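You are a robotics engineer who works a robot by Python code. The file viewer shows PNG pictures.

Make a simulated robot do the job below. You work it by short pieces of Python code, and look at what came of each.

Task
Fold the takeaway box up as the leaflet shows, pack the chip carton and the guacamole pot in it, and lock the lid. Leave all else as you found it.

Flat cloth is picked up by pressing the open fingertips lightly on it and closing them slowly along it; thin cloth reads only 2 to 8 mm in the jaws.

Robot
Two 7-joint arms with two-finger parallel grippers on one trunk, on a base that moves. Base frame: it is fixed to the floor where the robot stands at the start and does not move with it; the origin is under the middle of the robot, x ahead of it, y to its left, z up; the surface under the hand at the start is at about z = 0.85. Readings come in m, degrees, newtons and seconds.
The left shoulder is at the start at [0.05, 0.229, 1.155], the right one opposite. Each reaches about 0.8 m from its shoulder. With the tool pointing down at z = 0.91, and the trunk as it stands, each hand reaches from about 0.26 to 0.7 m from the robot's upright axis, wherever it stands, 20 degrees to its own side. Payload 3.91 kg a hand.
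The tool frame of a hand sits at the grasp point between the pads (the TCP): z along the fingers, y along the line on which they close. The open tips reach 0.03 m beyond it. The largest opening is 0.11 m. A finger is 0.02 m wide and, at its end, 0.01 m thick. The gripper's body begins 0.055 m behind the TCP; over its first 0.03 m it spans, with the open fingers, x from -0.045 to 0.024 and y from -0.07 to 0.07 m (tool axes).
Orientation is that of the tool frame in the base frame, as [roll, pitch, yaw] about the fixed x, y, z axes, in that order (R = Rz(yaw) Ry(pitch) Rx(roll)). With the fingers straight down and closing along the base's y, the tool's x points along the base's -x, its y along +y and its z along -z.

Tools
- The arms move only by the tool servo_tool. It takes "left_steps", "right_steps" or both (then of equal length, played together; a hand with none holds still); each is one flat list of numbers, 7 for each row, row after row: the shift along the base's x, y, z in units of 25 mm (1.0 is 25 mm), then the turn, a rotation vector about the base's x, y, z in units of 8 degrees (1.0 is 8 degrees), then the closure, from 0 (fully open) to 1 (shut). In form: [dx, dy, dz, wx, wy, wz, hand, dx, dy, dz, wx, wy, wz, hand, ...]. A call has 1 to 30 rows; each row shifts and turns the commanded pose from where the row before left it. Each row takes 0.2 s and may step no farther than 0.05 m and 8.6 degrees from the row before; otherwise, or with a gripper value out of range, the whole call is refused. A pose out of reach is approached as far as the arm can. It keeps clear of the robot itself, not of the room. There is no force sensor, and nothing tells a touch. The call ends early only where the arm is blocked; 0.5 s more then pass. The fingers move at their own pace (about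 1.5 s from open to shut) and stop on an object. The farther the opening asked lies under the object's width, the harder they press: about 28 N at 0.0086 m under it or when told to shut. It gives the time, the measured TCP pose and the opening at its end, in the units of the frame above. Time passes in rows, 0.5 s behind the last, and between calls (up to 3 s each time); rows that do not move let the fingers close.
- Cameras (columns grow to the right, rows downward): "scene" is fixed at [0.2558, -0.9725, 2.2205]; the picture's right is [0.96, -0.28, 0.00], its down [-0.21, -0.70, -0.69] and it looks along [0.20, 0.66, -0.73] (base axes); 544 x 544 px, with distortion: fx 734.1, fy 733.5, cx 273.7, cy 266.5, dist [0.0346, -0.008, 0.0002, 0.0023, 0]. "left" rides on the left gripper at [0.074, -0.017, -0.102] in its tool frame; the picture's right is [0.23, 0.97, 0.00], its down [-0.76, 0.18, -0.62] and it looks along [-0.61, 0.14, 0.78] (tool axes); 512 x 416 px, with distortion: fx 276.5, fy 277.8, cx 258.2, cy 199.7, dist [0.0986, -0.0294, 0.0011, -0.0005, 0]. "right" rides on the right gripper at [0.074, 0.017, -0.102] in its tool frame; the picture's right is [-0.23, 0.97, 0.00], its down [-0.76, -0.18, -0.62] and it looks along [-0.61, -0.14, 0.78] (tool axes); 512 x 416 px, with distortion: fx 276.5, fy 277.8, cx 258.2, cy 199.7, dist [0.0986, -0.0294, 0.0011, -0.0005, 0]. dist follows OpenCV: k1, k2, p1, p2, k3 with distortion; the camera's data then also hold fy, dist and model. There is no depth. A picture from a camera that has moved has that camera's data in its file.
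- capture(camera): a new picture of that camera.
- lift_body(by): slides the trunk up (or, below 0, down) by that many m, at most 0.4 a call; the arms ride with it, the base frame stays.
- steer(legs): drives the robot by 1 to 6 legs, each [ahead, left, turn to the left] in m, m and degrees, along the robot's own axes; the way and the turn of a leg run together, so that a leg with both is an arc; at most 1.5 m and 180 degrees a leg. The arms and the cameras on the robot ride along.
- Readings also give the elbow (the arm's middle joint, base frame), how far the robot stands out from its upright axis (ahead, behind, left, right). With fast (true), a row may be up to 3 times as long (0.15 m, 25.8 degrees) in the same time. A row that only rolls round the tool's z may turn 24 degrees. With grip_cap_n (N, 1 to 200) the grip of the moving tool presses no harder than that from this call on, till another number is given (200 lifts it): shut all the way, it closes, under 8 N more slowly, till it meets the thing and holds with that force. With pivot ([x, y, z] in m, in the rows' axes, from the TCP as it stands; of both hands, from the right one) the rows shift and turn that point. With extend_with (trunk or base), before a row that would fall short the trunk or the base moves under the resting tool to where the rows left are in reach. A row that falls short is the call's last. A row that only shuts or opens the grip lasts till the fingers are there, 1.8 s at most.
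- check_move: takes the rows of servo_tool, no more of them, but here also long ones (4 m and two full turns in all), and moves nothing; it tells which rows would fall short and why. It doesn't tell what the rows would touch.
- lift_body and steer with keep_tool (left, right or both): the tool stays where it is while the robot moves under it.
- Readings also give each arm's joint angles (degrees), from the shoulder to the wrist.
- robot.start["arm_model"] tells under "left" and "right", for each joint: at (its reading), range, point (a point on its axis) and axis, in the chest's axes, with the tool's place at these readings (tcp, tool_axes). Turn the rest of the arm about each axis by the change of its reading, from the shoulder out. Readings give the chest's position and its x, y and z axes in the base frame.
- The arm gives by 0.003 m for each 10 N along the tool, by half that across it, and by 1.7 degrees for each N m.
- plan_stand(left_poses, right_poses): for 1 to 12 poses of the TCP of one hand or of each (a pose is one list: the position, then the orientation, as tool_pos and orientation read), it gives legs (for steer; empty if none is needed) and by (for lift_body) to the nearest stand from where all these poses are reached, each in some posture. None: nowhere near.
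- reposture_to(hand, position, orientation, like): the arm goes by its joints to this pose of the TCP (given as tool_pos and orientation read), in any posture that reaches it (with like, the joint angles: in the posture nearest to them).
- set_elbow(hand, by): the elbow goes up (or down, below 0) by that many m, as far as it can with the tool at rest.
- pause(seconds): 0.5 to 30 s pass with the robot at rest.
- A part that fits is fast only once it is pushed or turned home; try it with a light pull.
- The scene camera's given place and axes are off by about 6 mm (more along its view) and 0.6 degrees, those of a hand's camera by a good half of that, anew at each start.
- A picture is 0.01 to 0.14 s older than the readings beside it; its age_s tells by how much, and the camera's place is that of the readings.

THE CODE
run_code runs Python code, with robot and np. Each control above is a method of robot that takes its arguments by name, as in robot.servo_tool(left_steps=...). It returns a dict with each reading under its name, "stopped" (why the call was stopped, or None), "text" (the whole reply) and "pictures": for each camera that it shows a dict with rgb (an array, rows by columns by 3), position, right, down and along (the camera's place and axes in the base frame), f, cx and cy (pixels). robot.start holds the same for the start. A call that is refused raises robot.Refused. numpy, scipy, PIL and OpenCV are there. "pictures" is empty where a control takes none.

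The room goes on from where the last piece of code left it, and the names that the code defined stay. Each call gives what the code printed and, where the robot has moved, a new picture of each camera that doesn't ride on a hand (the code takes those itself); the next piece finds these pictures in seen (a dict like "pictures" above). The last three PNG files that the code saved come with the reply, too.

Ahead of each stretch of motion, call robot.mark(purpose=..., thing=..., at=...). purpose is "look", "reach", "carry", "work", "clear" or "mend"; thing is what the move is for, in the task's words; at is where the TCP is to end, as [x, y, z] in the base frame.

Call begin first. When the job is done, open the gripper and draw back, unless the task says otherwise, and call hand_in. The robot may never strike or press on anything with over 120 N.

Request:
begin()

```text
The code runs in /workdir/runs/start0.
time: 0.0
left_tool_pos: [0.4753, 0.1787, 1.0769]
left_orientation: [-180.0, 0.0, 180.0]
left_finger_gap: 0.1103
left_joint angles: [84.5, 36.0, -61.9, 95.0, 87.5, -115.2, 57.3]
left_elbow: [0.3114, 0.3992, 1.1419]
right_tool_pos: [0.5118, -0.2448, 0.9787]
right_orientation: [179.9, 0.0, -179.9]
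right_finger_gap: 0.1099
right_joint angles: [64.8, 38.3, -49.1, 89.5, 68.5, -112.9, 39.7]
right_elbow: [0.2845, -0.4083, 1.0591]
trunk travel left (down, up): [-0.375, 0.128]
robot x, y, heading: [0.0007, -0.002, 0.0]
stands out: [0.559, 0.295, 0.47, 0.484]
chest position: [0.0005, 0.0006, 1.1555]
chest axes: [[1.0, 0.0, 0.0], [0.0, 1.0, 0.0], [0.0, 0.0, 1.0]]
at 0 s; pictures: scene
```

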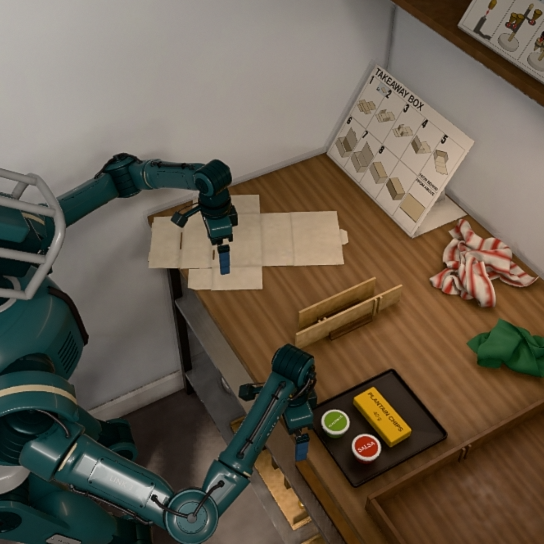

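```python
import numpy as np, cv2, json
from PIL import Image
print(robot.start.keys())
print(robot.start['text'] if 'text' in robot.start else '')
print(robot.start['arm_model'])
P={}
for c in ['scene','left','right']:
    r=robot.capture(camera=c)
    P[c]=r['pictures'][c]
    print({k:v for k,v in P[c].items() if k!='rgb'})
def save(im,name,s=1):
    im=Image.fromarray(im)
    if s!=1: im=im.resize((int(im.width*s),int(im.height*s)),Image.LANCZOS)
    im.save(name)
save(P['scene']['rgb'],'s.png',2.5)
save(P['left']['rgb'],'l.png',2)
save(P['right']['rgb'],'r.png',2)
```

```text
dict_keys(['stopped', 'text', 'time', 'left_tool_pos', 'left_orientation', 'left_finger_gap', 'left_joint angles', 'left_elbow', 'right_tool_pos', 'right_orientation', 'right_finger_gap', 'right_joint angles', 'right_elbow', 'trunk travel left (down, up)', 'robot x, y, heading', 'stands out', 'chest position', 'chest axes', 'pictures', 'arm_model'])
time: 0.0
left_tool_pos: [0.4753, 0.1787, 1.0769]
left_orientation: [-180.0, 0.0, 180.0]
left_finger_gap: 0.1103
left_joint angles: [84.5, 36.0, -61.9, 95.0, 87.5, -115.2, 57.3]
left_elbow: [0.3114, 0.3992, 1.1419]
right_tool_pos: [0.5118, -0.2448, 0.9787]
right_orientation: [179.9, 0.0, -179.9]
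right_finger_gap: 0.1099
right_joint angles: [64.8, 38.3, -49.1, 89.5, 68.5, -112.9, 39.7]
right_elbow: [0.2845, -0.4083, 1.0591]
trunk travel left (down, up): [-0.375, 0.128]
robot x, y, heading: [0.0007, -0.002, 0.0]
stands out: [0.559, 0.295, 0.47, 0.484]
chest position: [0.0005, 0.0006, 1.1555]
chest axes: [[1.0, 0.0, 0.0], [0.0, 1.0, 0.0], [0.0, 0.0, 1.0]]
{'left': {'at': [84.54, 36.03, -61.86, 94.95, 87.49, -115.17, 57.28], 'range': [[-66.0, 170.0], [-23.0, 147.0], [-147.0, 147.0], [2.0, 144.0], [-164.0, 164.0], [-115.0, 115.0], [-172.0, 172.0]], 'point': [[0.05, 0.1646, 0.0], [0.05, 0.229, 0.0], [0.1249, 0.2837, -0.0072], [0.3108, 0.3971, -0.0155], [0.3748, 0.3345, 0.0245], [0.4747, 0.1792, 0.1113], [0.4747, 0.1792, 0.0563]], 'axis': [[0.0, -1.0, 0.0], [0.0952, 0.0, 0.9955], [-0.805, -0.5882, 0.077], [0.1922, -0.3814, -0.9042], [-0.4897, 0.7612, -0.4252], [-0.8412, -0.5407, 0.0008], [0.0007, 0.0004, 1.0]], 'slides': [False, False, False, False, False, False, False], 'tcp': [0.4746, 0.1791, -0.0787], 'tool_axes': [[-1.0, -0.0003, 0.0007], [-0.0003, 1.0, -0.0004], [-0.0007, -0.0004, -1.0]]}, 'right': {'at': [64.77, 38.29, -49.1, 89.49, 68.45, -112.94, 39.66], 'range': [[-66.0, 170.0], [-23.0, 147.0], [-147.0, 147.0], [2.0, 144.0], [-164.0, 164.0], [-115.0, 115.0], [-172.0, 172.0]], 'point': [[0.05, -0.1646, 0.0], [0.05, -0.229, 0.0], [0.116, -0.2866, -0.0311], [0.2842, -0.4092, -0.0959], [0.3663, -0.3653, -0.0652], [0.511, -0.2454, 0.0143], [0.511, -0.2454, -0.0407]], 'axis': [[0.0, -1.0, 0.0], [-0.4263, 0.0, -0.9046], [0.7101, -0.6196, -0.3346], [-0.0448, -0.514, 0.8566], [0.709, 0.5877, 0.3897], [0.6381, -0.7699, 0.0002], [0.0001, -0.0001, -1.0]], 'slides': [False, False, False, False, False, False, False], 'tcp': [0.511, -0.2454, -0.1757], 'tool_axes': [[-1.0, 0.0002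, -0.0001], [0.0002, 1.0, -0.0001], [0.0001, -0.0001, -1.0]]}}
{'position': array([ 0.2558, -0.9725,  2.2205]), 'right': array([ 0.9585, -0.285 ,  0.    ]), 'down': array([-0.2072, -0.6969, -0.6865]), 'along': array([ 0.1957,  0.6581, -0.7271]), 'f': 734.1, 'cx': 273.7, 'cy': 266.5, 'fy': 733.5, 'dist': array([ 0.0346, -0.008 ,  0.0002,  0.0023,  0.    ]), 'model': 'radial', 'age_s': 0.082}
{'position': array([0.4006, 0.1608, 1.1776]), 'right': array([-2.276e-01,  9.738e-01, -8.000e-04]), 'down': array([0.7621, 0.1787, 0.6224]), 'along': array([ 0.6062,  0.1409, -0.7828]), 'f': 276.5, 'cx': 258.2, 'cy': 199.7, 'fy': 277.8, 'dist': array([ 0.0986, -0.0294,  0.0011, -0.0005,  0.    ]), 'model': 'radial', 'age_s': 0.043}
{'position': array([ 0.4382, -0.2287,  1.0815]), 'right': array([2.273e-01, 9.738e-01, 7.000e-04]), 'down': array([ 0.7613, -0.1781,  0.6234]), 'along': array([ 0.6072, -0.1411, -0.7819]), 'f': 276.5, 'cx': 258.2, 'cy': 199.7, 'fy': 277.8, 'dist': array([ 0.0986, -0.0294,  0.0011, -0.0005,  0.    ]), 'model': 'radial', 'age_s': 0.035}
at 0 s; pictures: s.png, l.png, r.png
```

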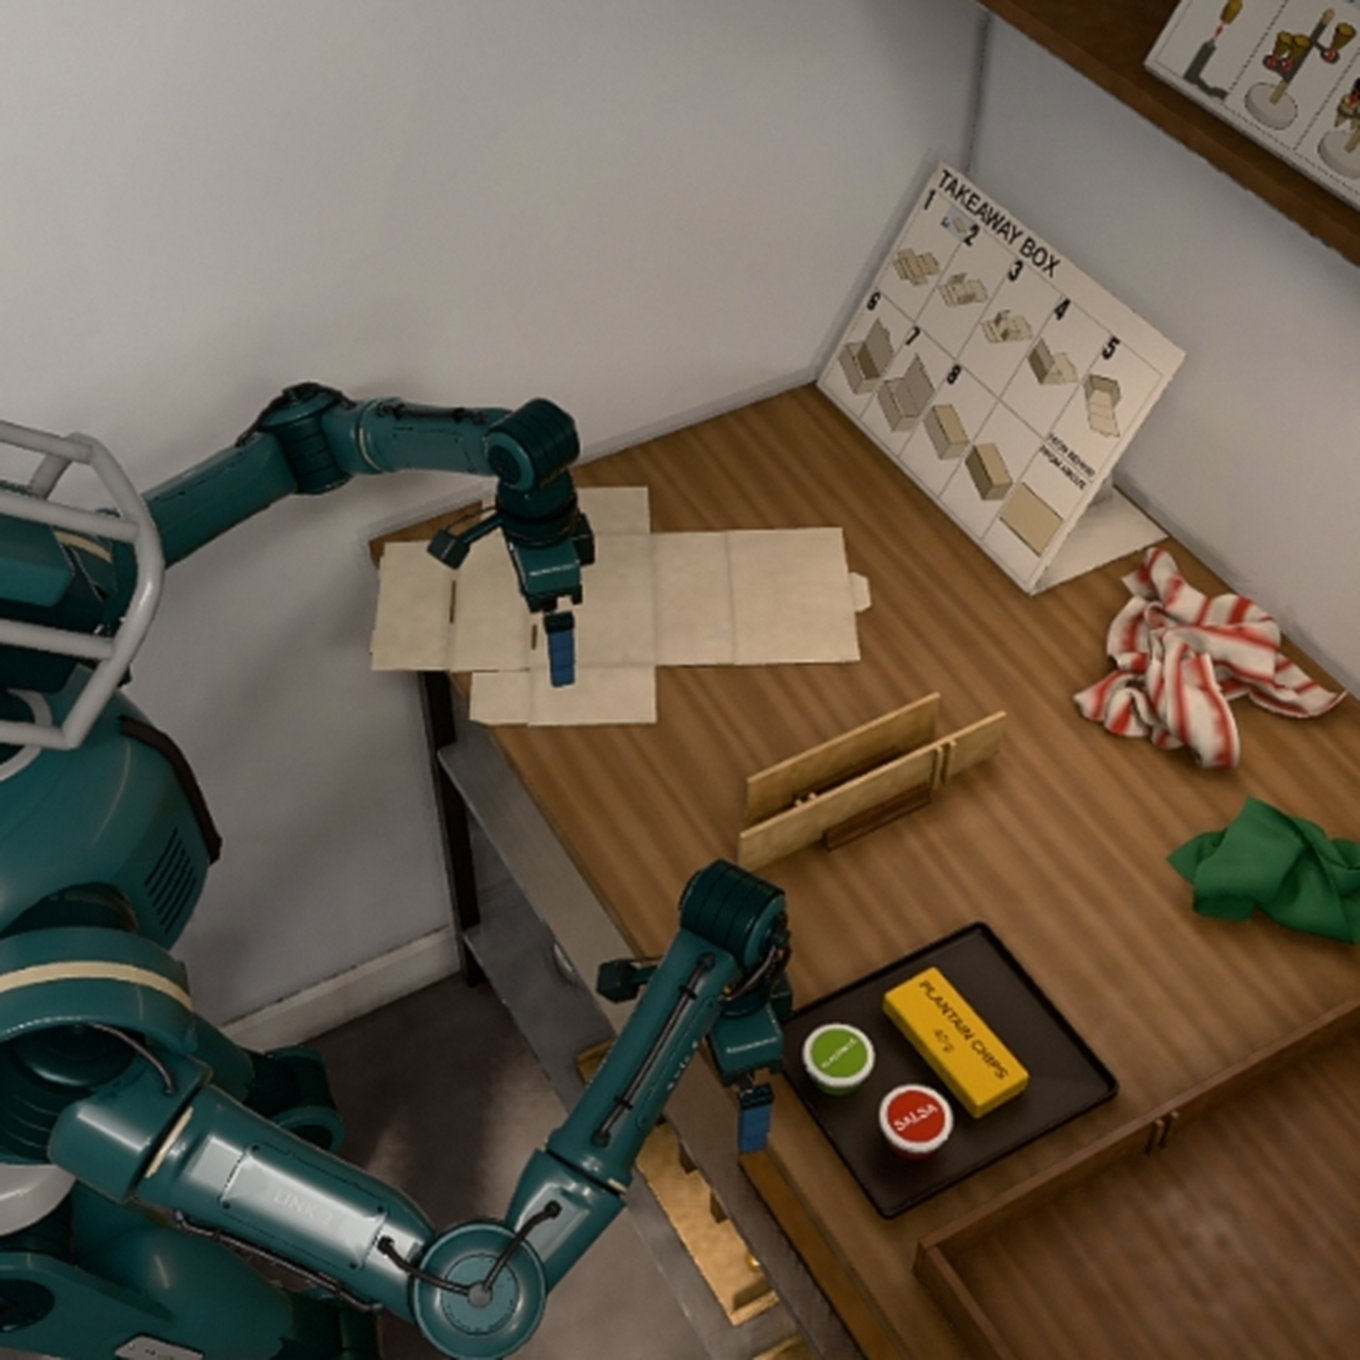

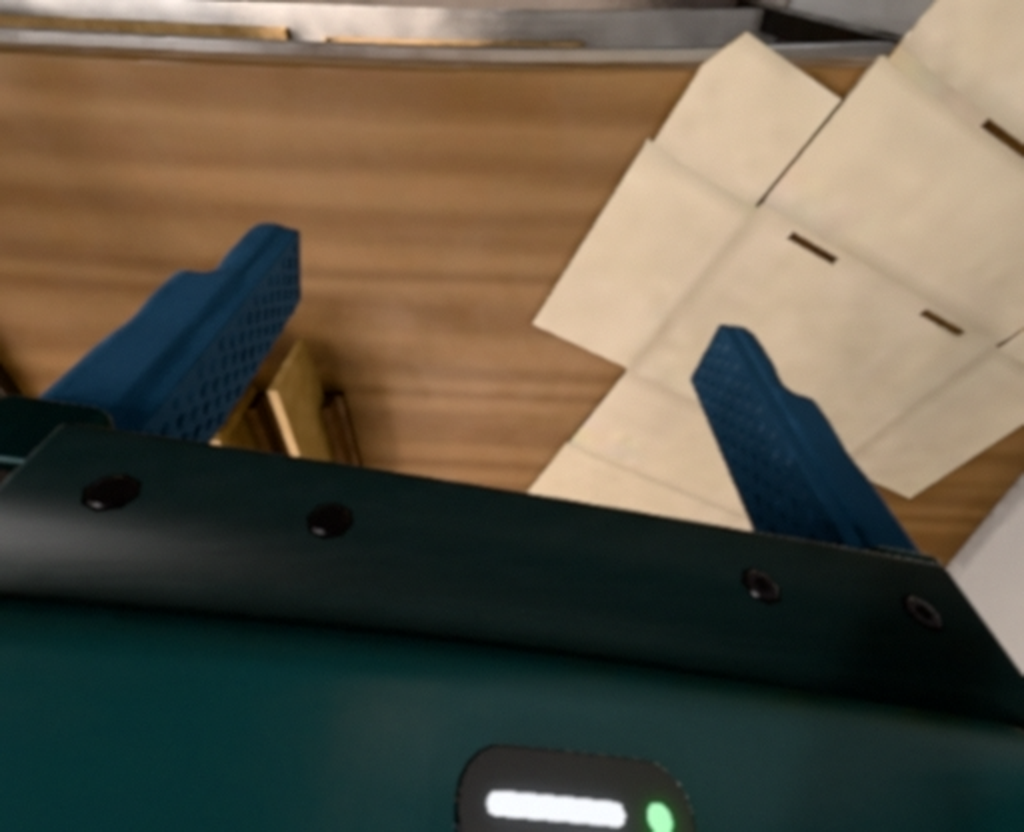

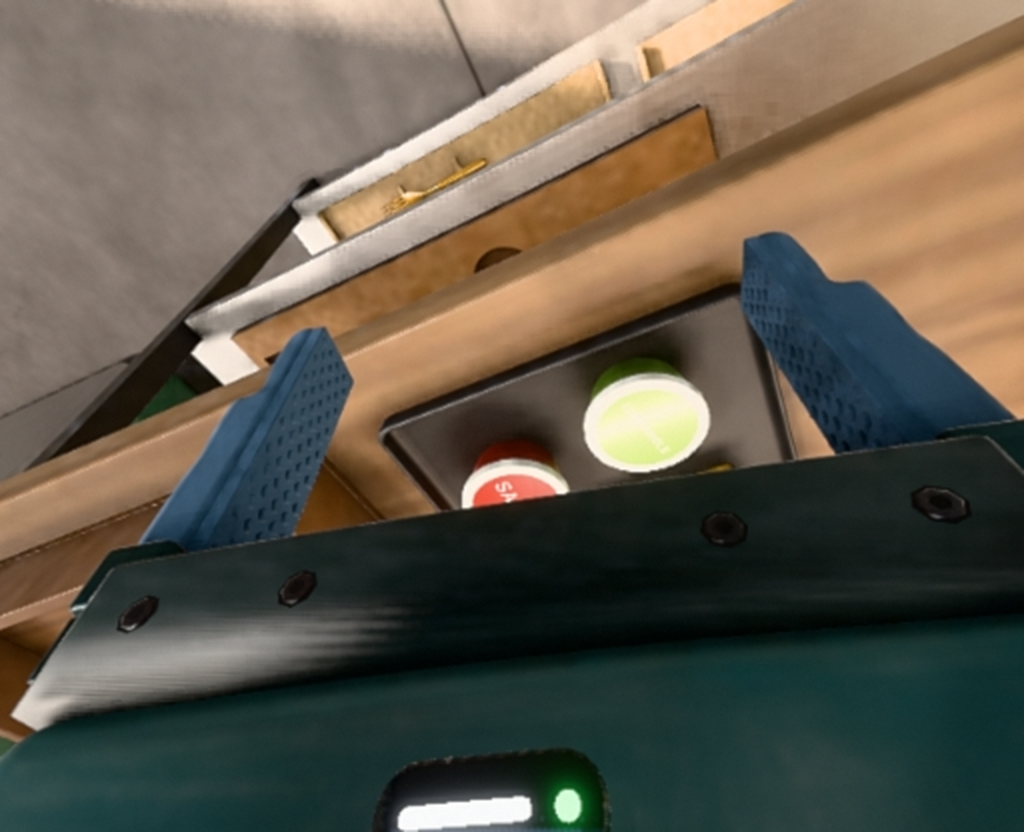

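```python
def avg(c,n=8):
    ims=[]
    for i in range(n):
        r=robot.capture(camera=c); ims.append(r['pictures'][c]['rgb'].astype(float))
    p=dict(r['pictures'][c]); p['rgb']=np.clip(np.mean(ims,0),0,255).astype(np.uint8); p['f32']=np.mean(ims,0)
    return p
S0=avg('scene',16)
src=np.float32([[940,160],[1186,353],[1031,593],[818,383]])/2.5
W,H=1500,1000
M=cv2.getPerspectiveTransform(src-0.3,np.float32([[20,20],[W-20,20],[W-20,H-20],[20,H-20]]))
w=cv2.warpPerspective(S0['f32'].astype(np.float32),M,(W,H),flags=cv2.INTER_LANCZOS4)
w=np.clip((w-40)*1.6,0,255).astype(np.uint8)
save(w,'leaf.png')
def crop(p,x0,y0,x1,y1,s,name):
    im=p['rgb'][y0:y1,x0:x1]
    save(im,name,s)
crop(S0,135,175,365,305,6,'blank.png')
print(robot.capture(camera='scene')['time'])
```

```text
Traceback (most recent call last):
  File "code2", line 19, in <module>
    print(robot.capture(camera='scene')['time'])
          ~~~~~~~~~~~~~~~~~~~~~~~~~~~~~^^^^^^^^
KeyError: 'time'
at 0 s; pictures: leaf.png, blank.png
```

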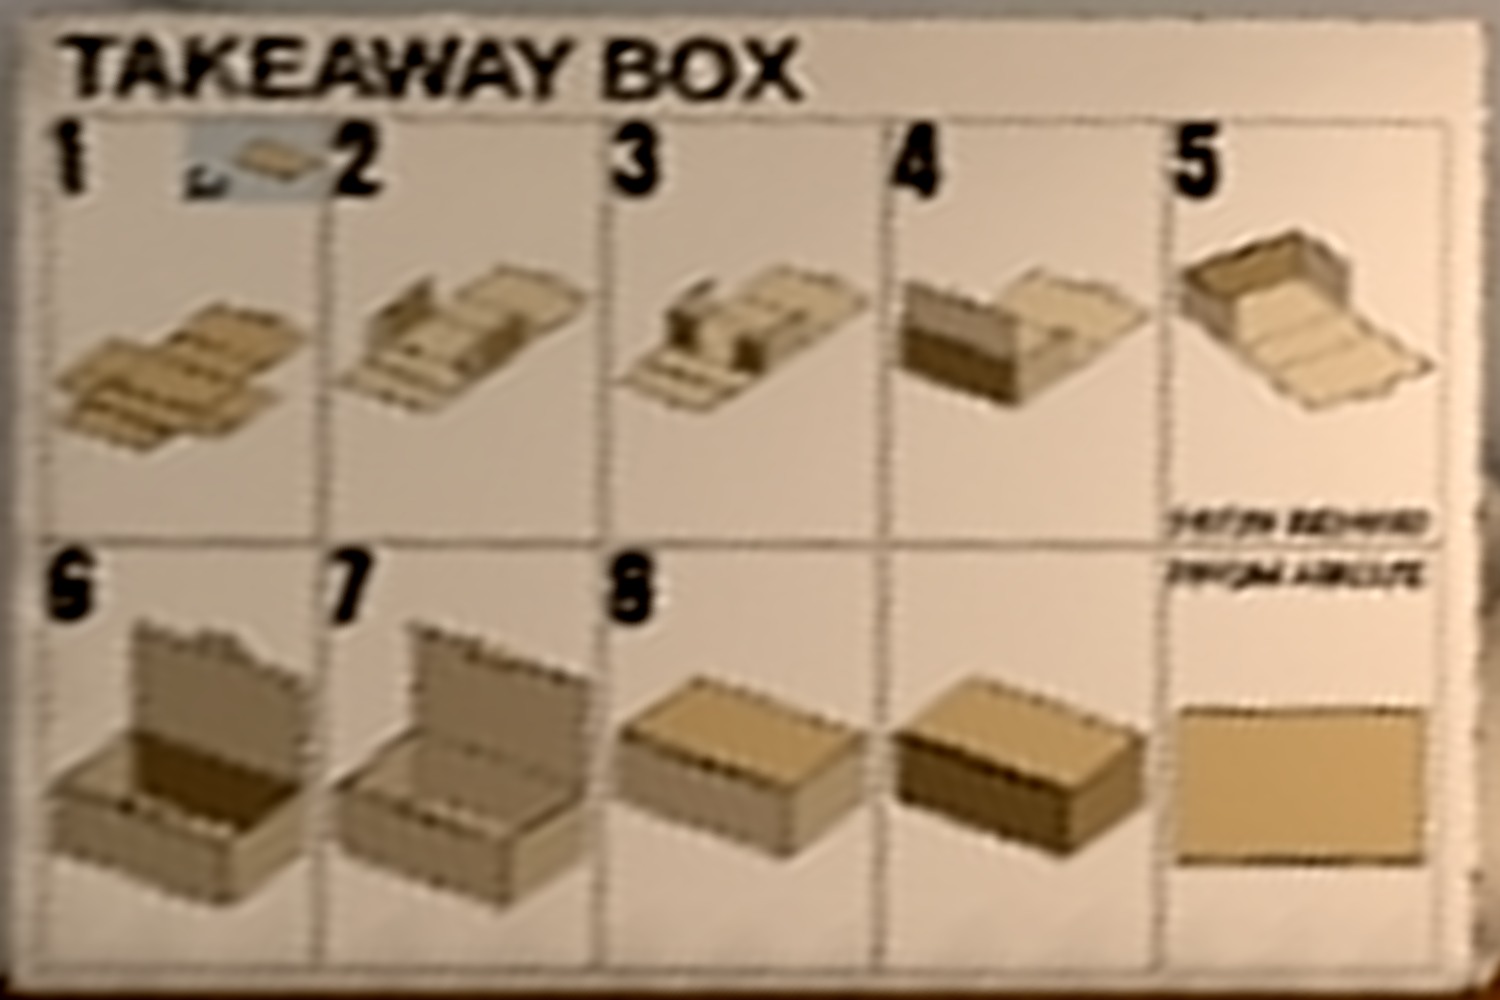

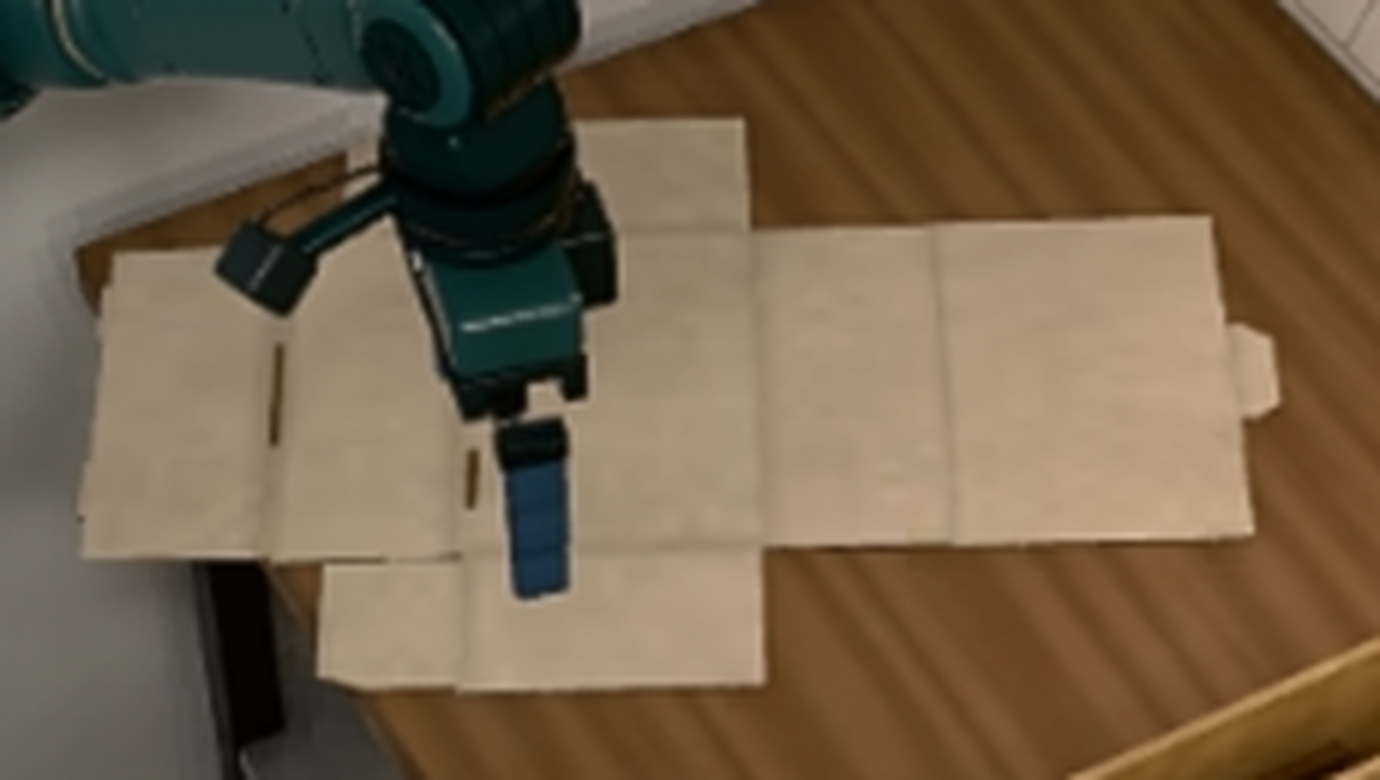

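```python
from scipy.spatial.transform import Rotation as Rot
def KD(p):
    return np.array([[p['f'],0,p['cx']],[0,p.get('fy',p['f']),p['cy']],[0,0,1.]]),np.array(p['dist'],float)
def camR(p):
    R=np.array([p['right'],p['down'],p['along']],float)
    u,s,vt=np.linalg.svd(R); return u@vt
def proj(p,X):
    X=np.atleast_2d(np.array(X,float)); K,D=KD(p)
    c=(X-p['position'])@camR(p).T
    x=c[:,0]/c[:,2]; y=c[:,1]/c[:,2]; r2=x*x+y*y
    k=1+D[0]*r2+D[1]*r2**2+D[4]*r2**3
    xd=x*k+2*D[2]*x*y+D[3]*(r2+2*x*x); yd=y*k+D[2]*(r2+2*y*y)+2*D[3]*x*y
    uv=np.stack([K[0,0]*xd+K[0,2],K[1,1]*yd+K[1,2]],1)
    uv[(c[:,2]<=0.005)|(r2>2.5)]=-1e4
    return uv
def ray(p,uv):
    K,D=KD(p); uv=np.atleast_2d(np.array(uv,float))
    n=cv2.undistortPoints(uv.reshape(-1,1,2),K,D).reshape(-1,2)
    d=np.c_[n,np.ones(len(n))]@camR(p)
    return d/np.linalg.norm(d,axis=1)[:,None]
def onz(p,uv,z):
    d=ray(p,uv); t=(z-p['position'][2])/d[:,2]
    return p['position']+d*t[:,None]
def ortho(p,x0,x1,y0,y1,z,res=0.0005,grid=0.05,gain=1.0):
    # up = +x, left = +y
    xs=np.arange(x1,x0,-res); ys=np.arange(y1,y0,-res)
    X,Y=np.meshgrid(xs,ys,indexing='ij')
    uv=proj(p,np.c_[X.ravel(),Y.ravel(),np.full(X.size,z)]).reshape(X.shape+(2,)).astype(np.float32)
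    im=cv2.remap(p['rgb'],uv[...,0],uv[...,1],cv2.INTER_CUBIC)
    im=np.ascontiguousarray(np.clip(im*gain,0,255).astype(np.uint8))
    if grid:
        for x in np.arange(np.ceil(x0/grid)*grid,x1,grid):
            r=int(round((x1-x)/res)); 
            for y in np.arange(np.ceil(y0/grid)*grid,y1,grid):
                c=int(round((y1-y)/res)); cv2.drawMarker(im,(c,r),(0,255,255),cv2.MARKER_CROSS,7,1)
            cv2.putText(im,'%.2f'%x,(2,r+4),0,0.45,(255,255,0),1)
        for y in np.arange(np.ceil(y0/grid)*grid,y1,grid):
            c=int(round((y1-y)/res)); cv2.putText(im,'%.2f'%y,(c-16,12),0,0.45,(255,255,0),1)
    return im
L0=avg('left',6); R0=avg('right',6)
save(ortho(S0,0.25,1.2,-0.55,0.75,0.85,res=0.001,grid=0.1,gain=1.3),'o1.png')
save(ortho(S0,0.28,0.9,0.1,0.7,0.85,res=0.0005,gain=1.3),'o2.png')
save(ortho(L0,0.28,0.9,0.1,0.7,0.85,res=0.0005),'o3.png')
```

```text
at 0 s; pictures: o1.png, o2.png, o3.png
```

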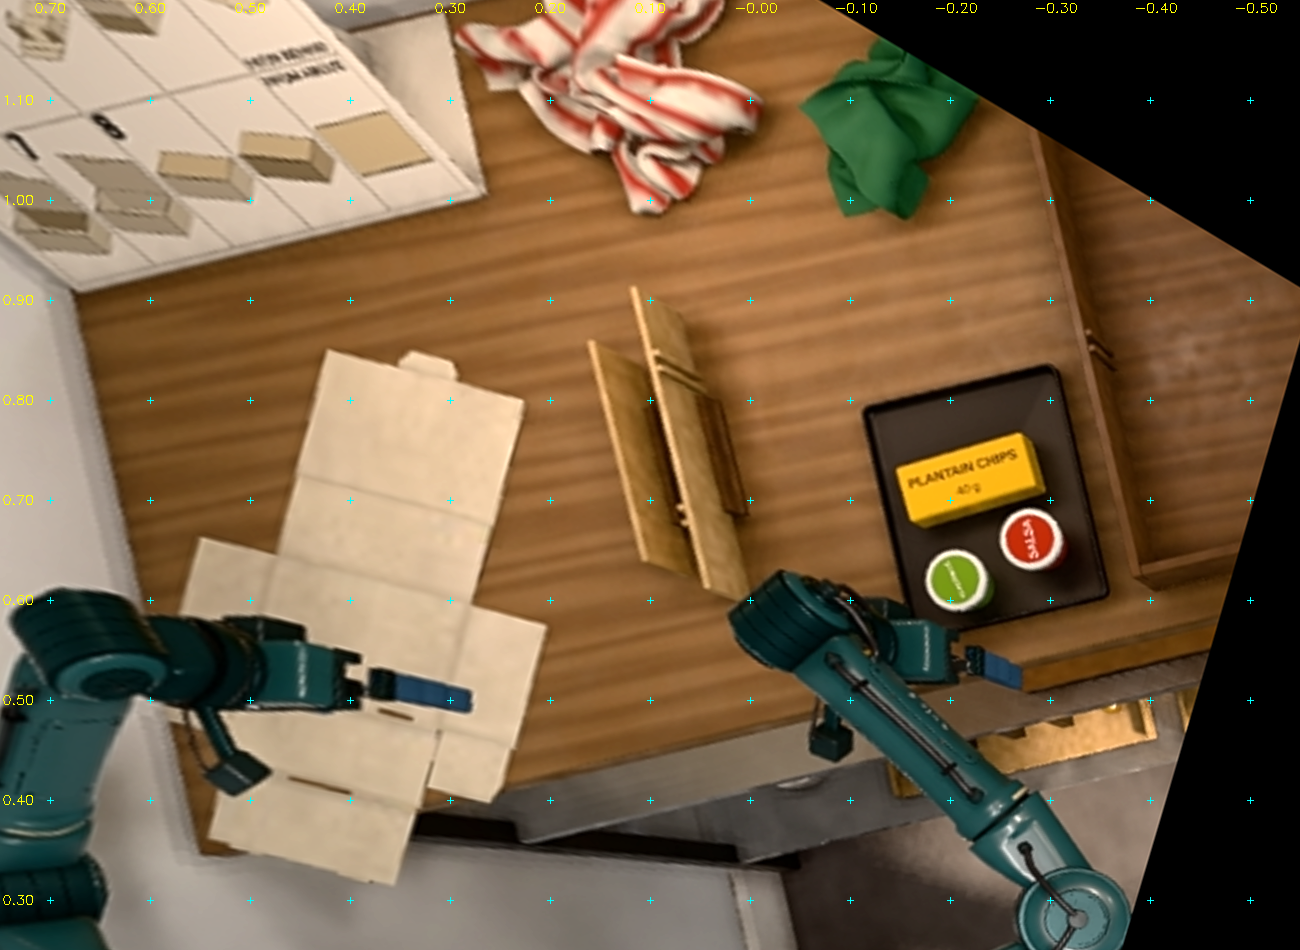

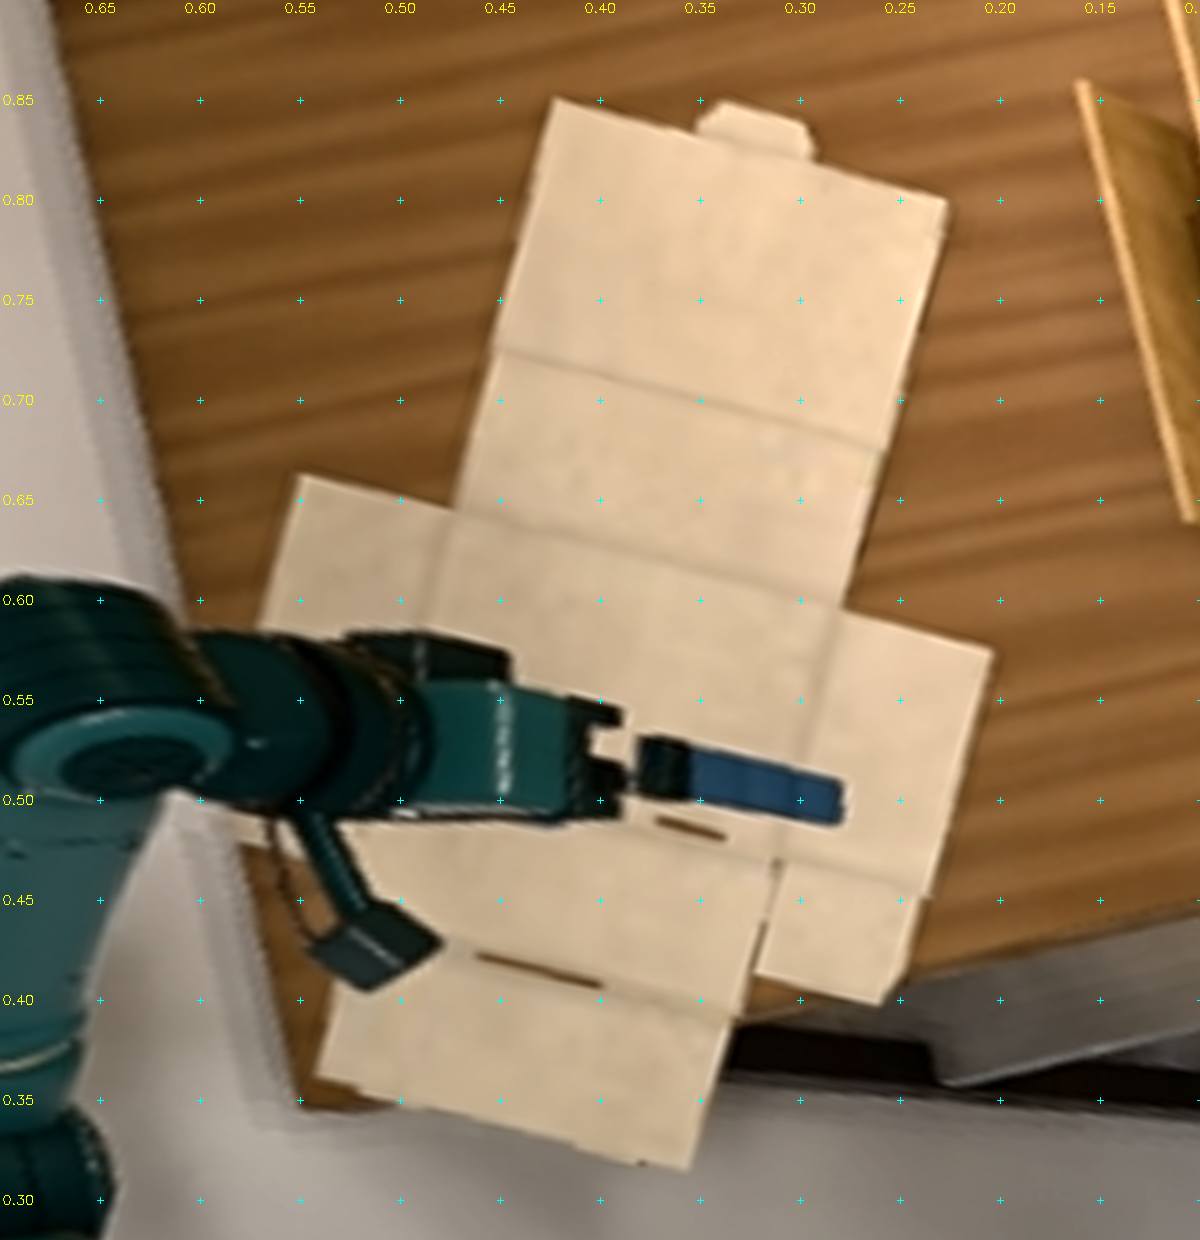

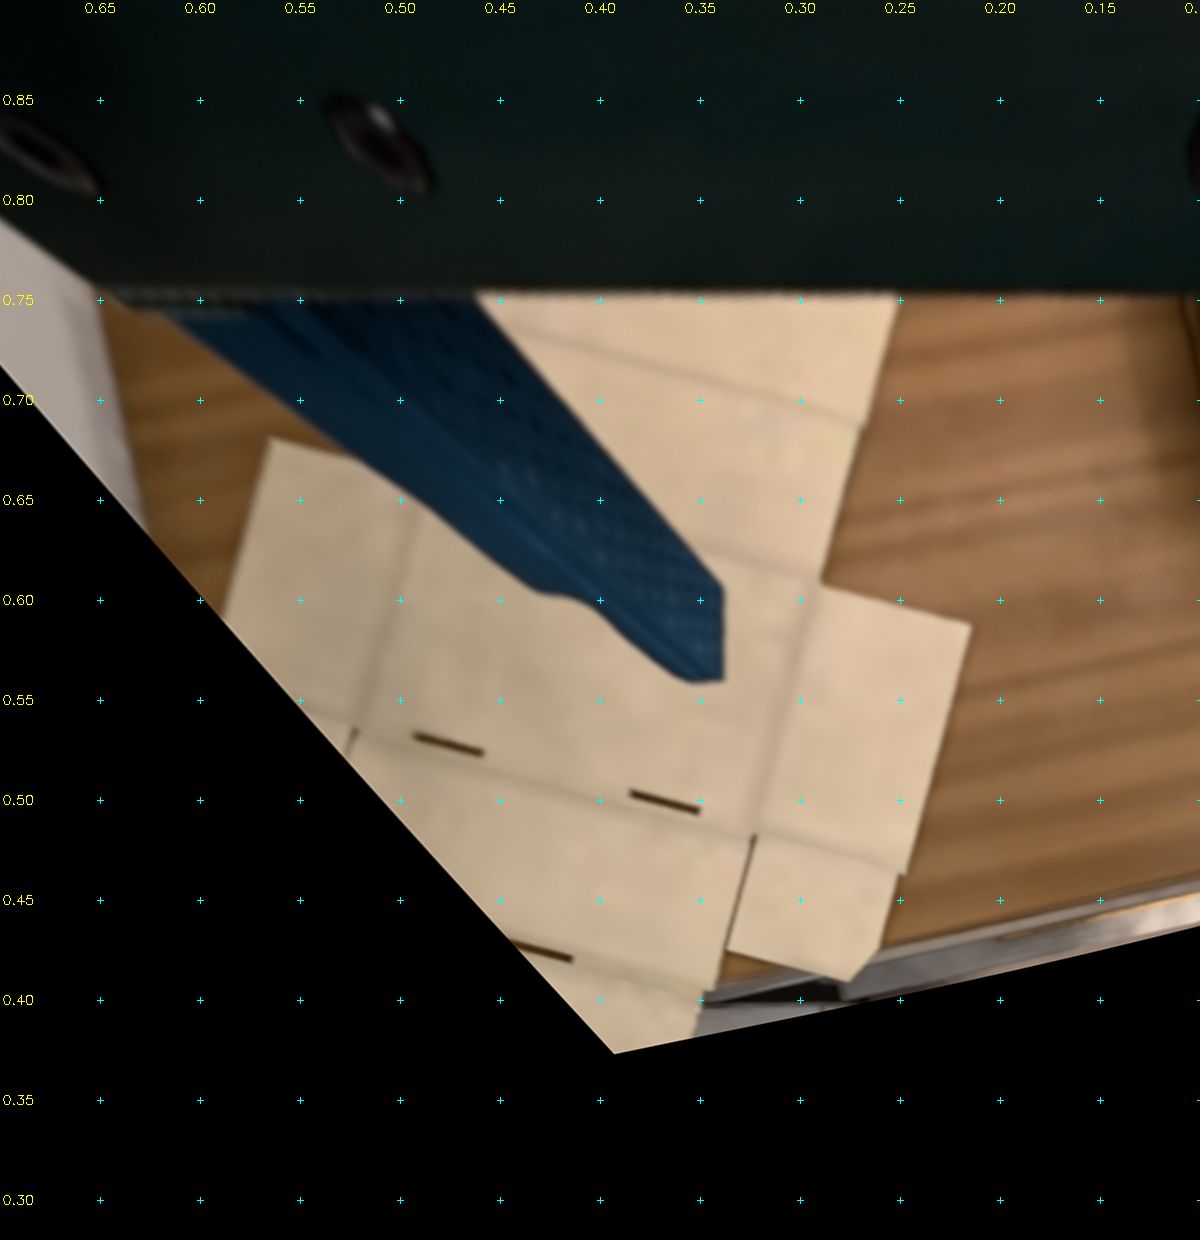

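```python
def zoom(p,x0,y0,x1,y1,s,name,pts=None,lines=None,gain=1.0,off=0,step=10):
    im=np.clip((p['rgb'][y0:y1,x0:x1].astype(float)-off)*gain,0,255).astype(np.uint8)
    im=cv2.resize(im,None,fx=s,fy=s,interpolation=cv2.INTER_CUBIC)
    f=lambda q:(int(round((q[0]-x0+0.5)*s-0.5)),int(round((q[1]-y0+0.5)*s-0.5)))
    for x in range((x0//step+1)*step,x1,step):
        c=f((x,y0))[0]; cv2.line(im,(c,0),(c,6),(255,255,0),1)
        if x%(2*step)==0: cv2.putText(im,str(x),(c-12,18),0,0.4,(255,255,0),1)
    for y in range((y0//step+1)*step,y1,step):
        r=f((x0,y))[1]; cv2.line(im,(0,r),(6,r),(255,255,0),1)
        if y%(2*step)==0: cv2.putText(im,str(y),(8,r+4),0,0.4,(255,255,0),1)
    if pts is not None:
        for q in pts:
            if q[0]>-5000: cv2.drawMarker(im,f(q),(255,0,0),cv2.MARKER_CROSS,9,1)
    if lines is not None:
        for ln in lines:
            for a,b in zip(ln[:-1],ln[1:]):
                if a[0]>-5000 and b[0]>-5000: cv2.line(im,f(a),f(b),(0,255,0),1,cv2.LINE_AA)
    Image.fromarray(im).save(name)
zoom(L0,250,0,512,270,5,'a.png',gain=1.2)
zoom(S0,60,180,330,544,4,'b.png',gain=1.8)
zoom(S0,280,350,470,500,7,'c.png',gain=1.4)
th=np.radians(12)
def ab(X): X=np.atleast_2d(X); return np.c_[X[:,0]*np.cos(th)+X[:,1]*np.sin(th),-X[:,0]*np.sin(th)+X[:,1]*np.cos(th)]
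print('floor/wall',ab(onz(S0,[[100,420],[178,388]],0.0)))
print('table left edge',ab(onz(S0,[[148,217],[326,153]],0.85)))
```

```text
floor/wall [[0.17079212 0.4819694 ]
 [0.46066769 0.4737447 ]]
table left edge [[0.45319901 0.46108123]
 [1.02877129 0.46922756]]
at 0 s; pictures: a.png, b.png, c.png
```

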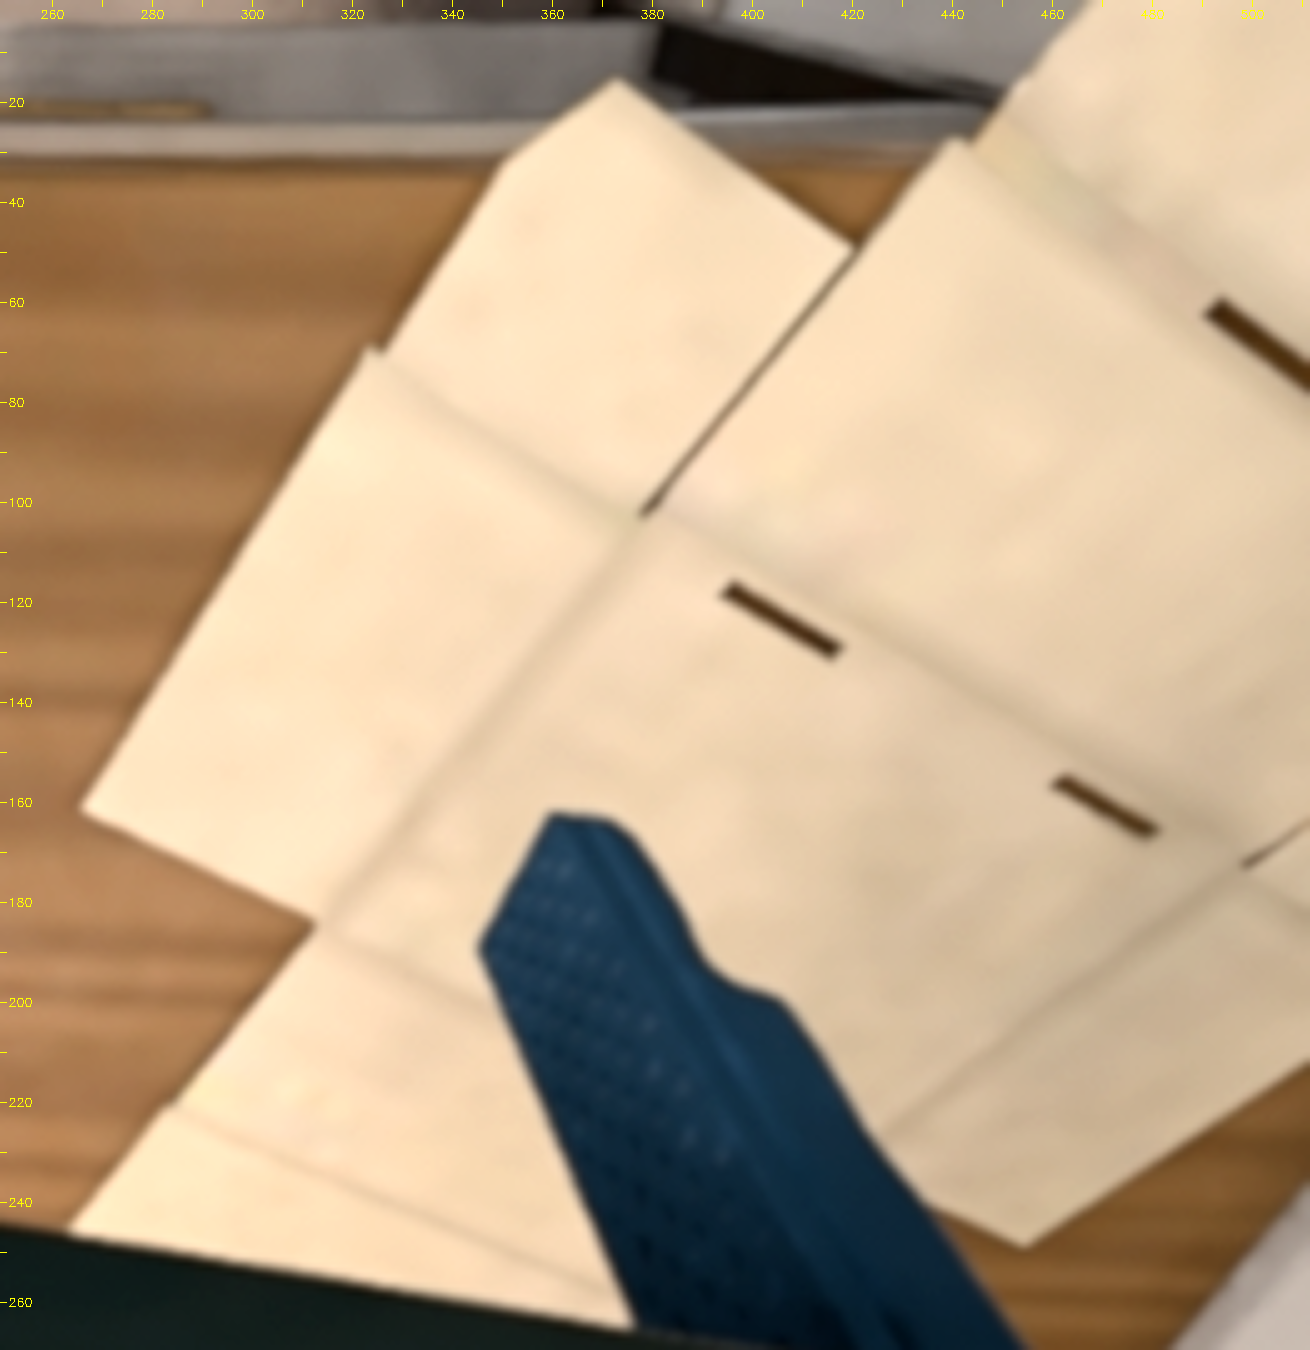

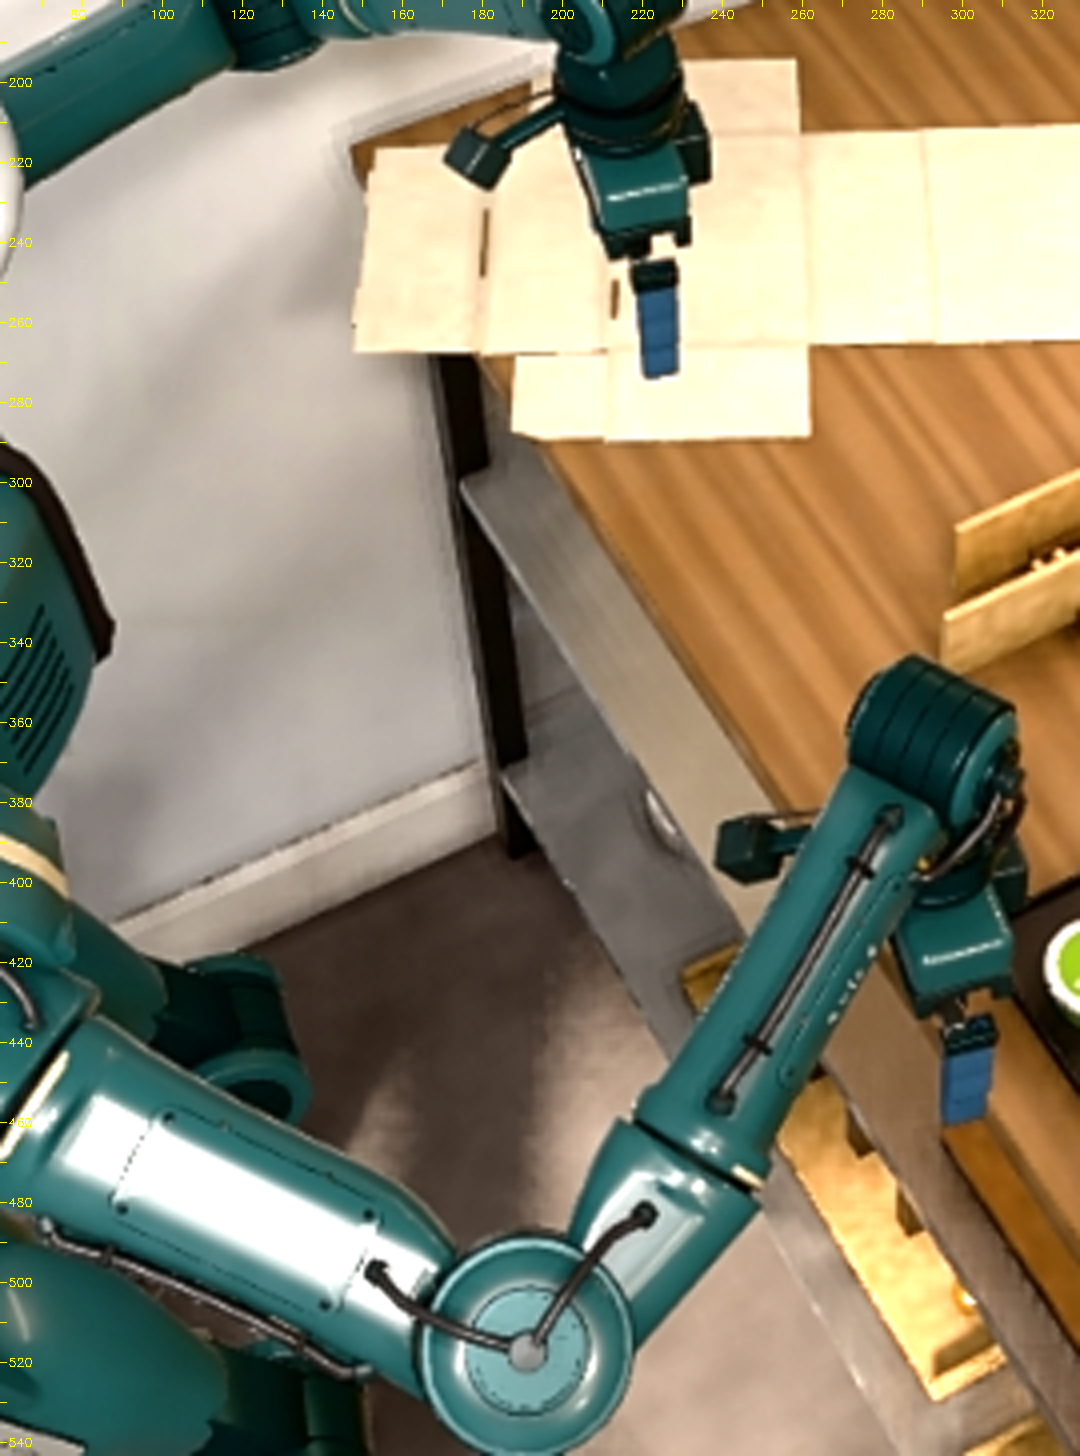

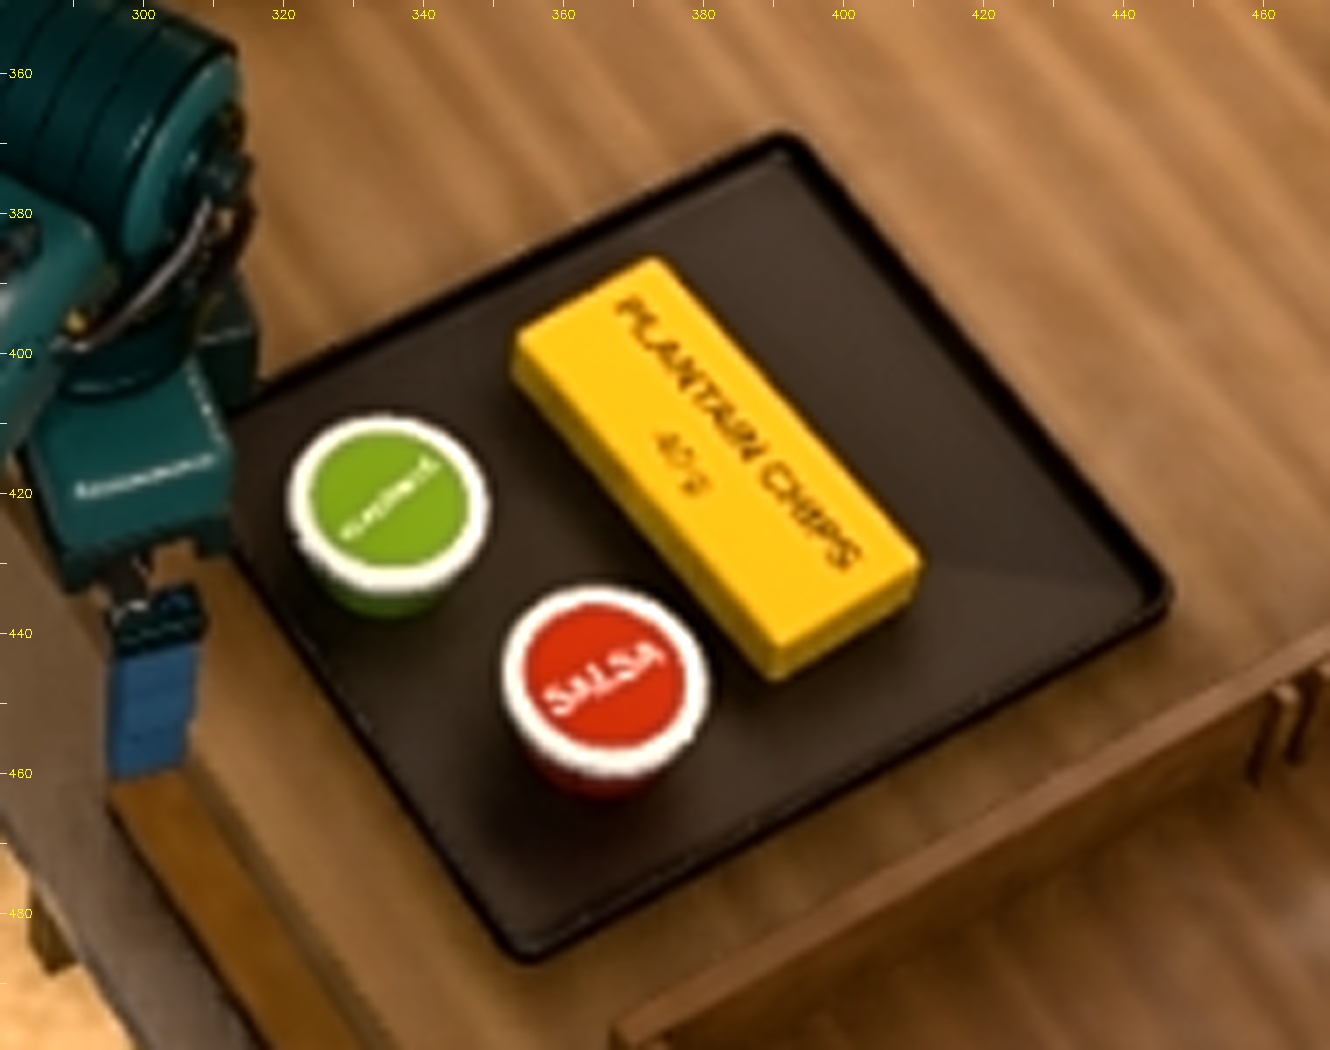

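```python
st=robot.start
def pose(r,h):
    return np.array(r[h+'_tool_pos'],float), Rot.from_euler('xyz',r[h+'_orientation'],degrees=True).as_matrix()
def fingerpts(r,h):
    p,R=pose(r,h); g=r[h+'_finger_gap']/2
    loc=np.array([[sx*0.01,sy*(g+t),0.03] for sy in(-1,1) for sx in(-1,1) for t in (0,0.01)])
    return p+loc@R.T
zoom(L0,90,90,420,260,4,'a.png',pts=proj(L0,fingerpts(st,'left')),gain=1.6)
zoom(R0,100,90,430,260,4,'b.png',pts=proj(R0,fingerpts(st,'right')),gain=1.2)
print(proj(S0,fingerpts(st,'left')[:4]),proj(S0,fingerpts(st,'right')[:4]))
r=robot.check_move(left_steps=[4,9,-7.6,0,0,-1.8,0.1])
print(r)
```

```text
[[231.82013065 263.92248782]
 [232.94581888 267.08087614]
 [223.01179201 265.79777943]
 [224.10416895 268.97151378]] [[306.6102146  447.36193011]
 [308.26522101 451.85586836]
 [296.74205982 450.02388944]
 [298.35442203 454.54285332]]
{'stopped': None, 'text': 'every row is in reach', 'every row is in reach': '', 'pictures': {}}
at 0 s; pictures: scene, a.png, b.png
```

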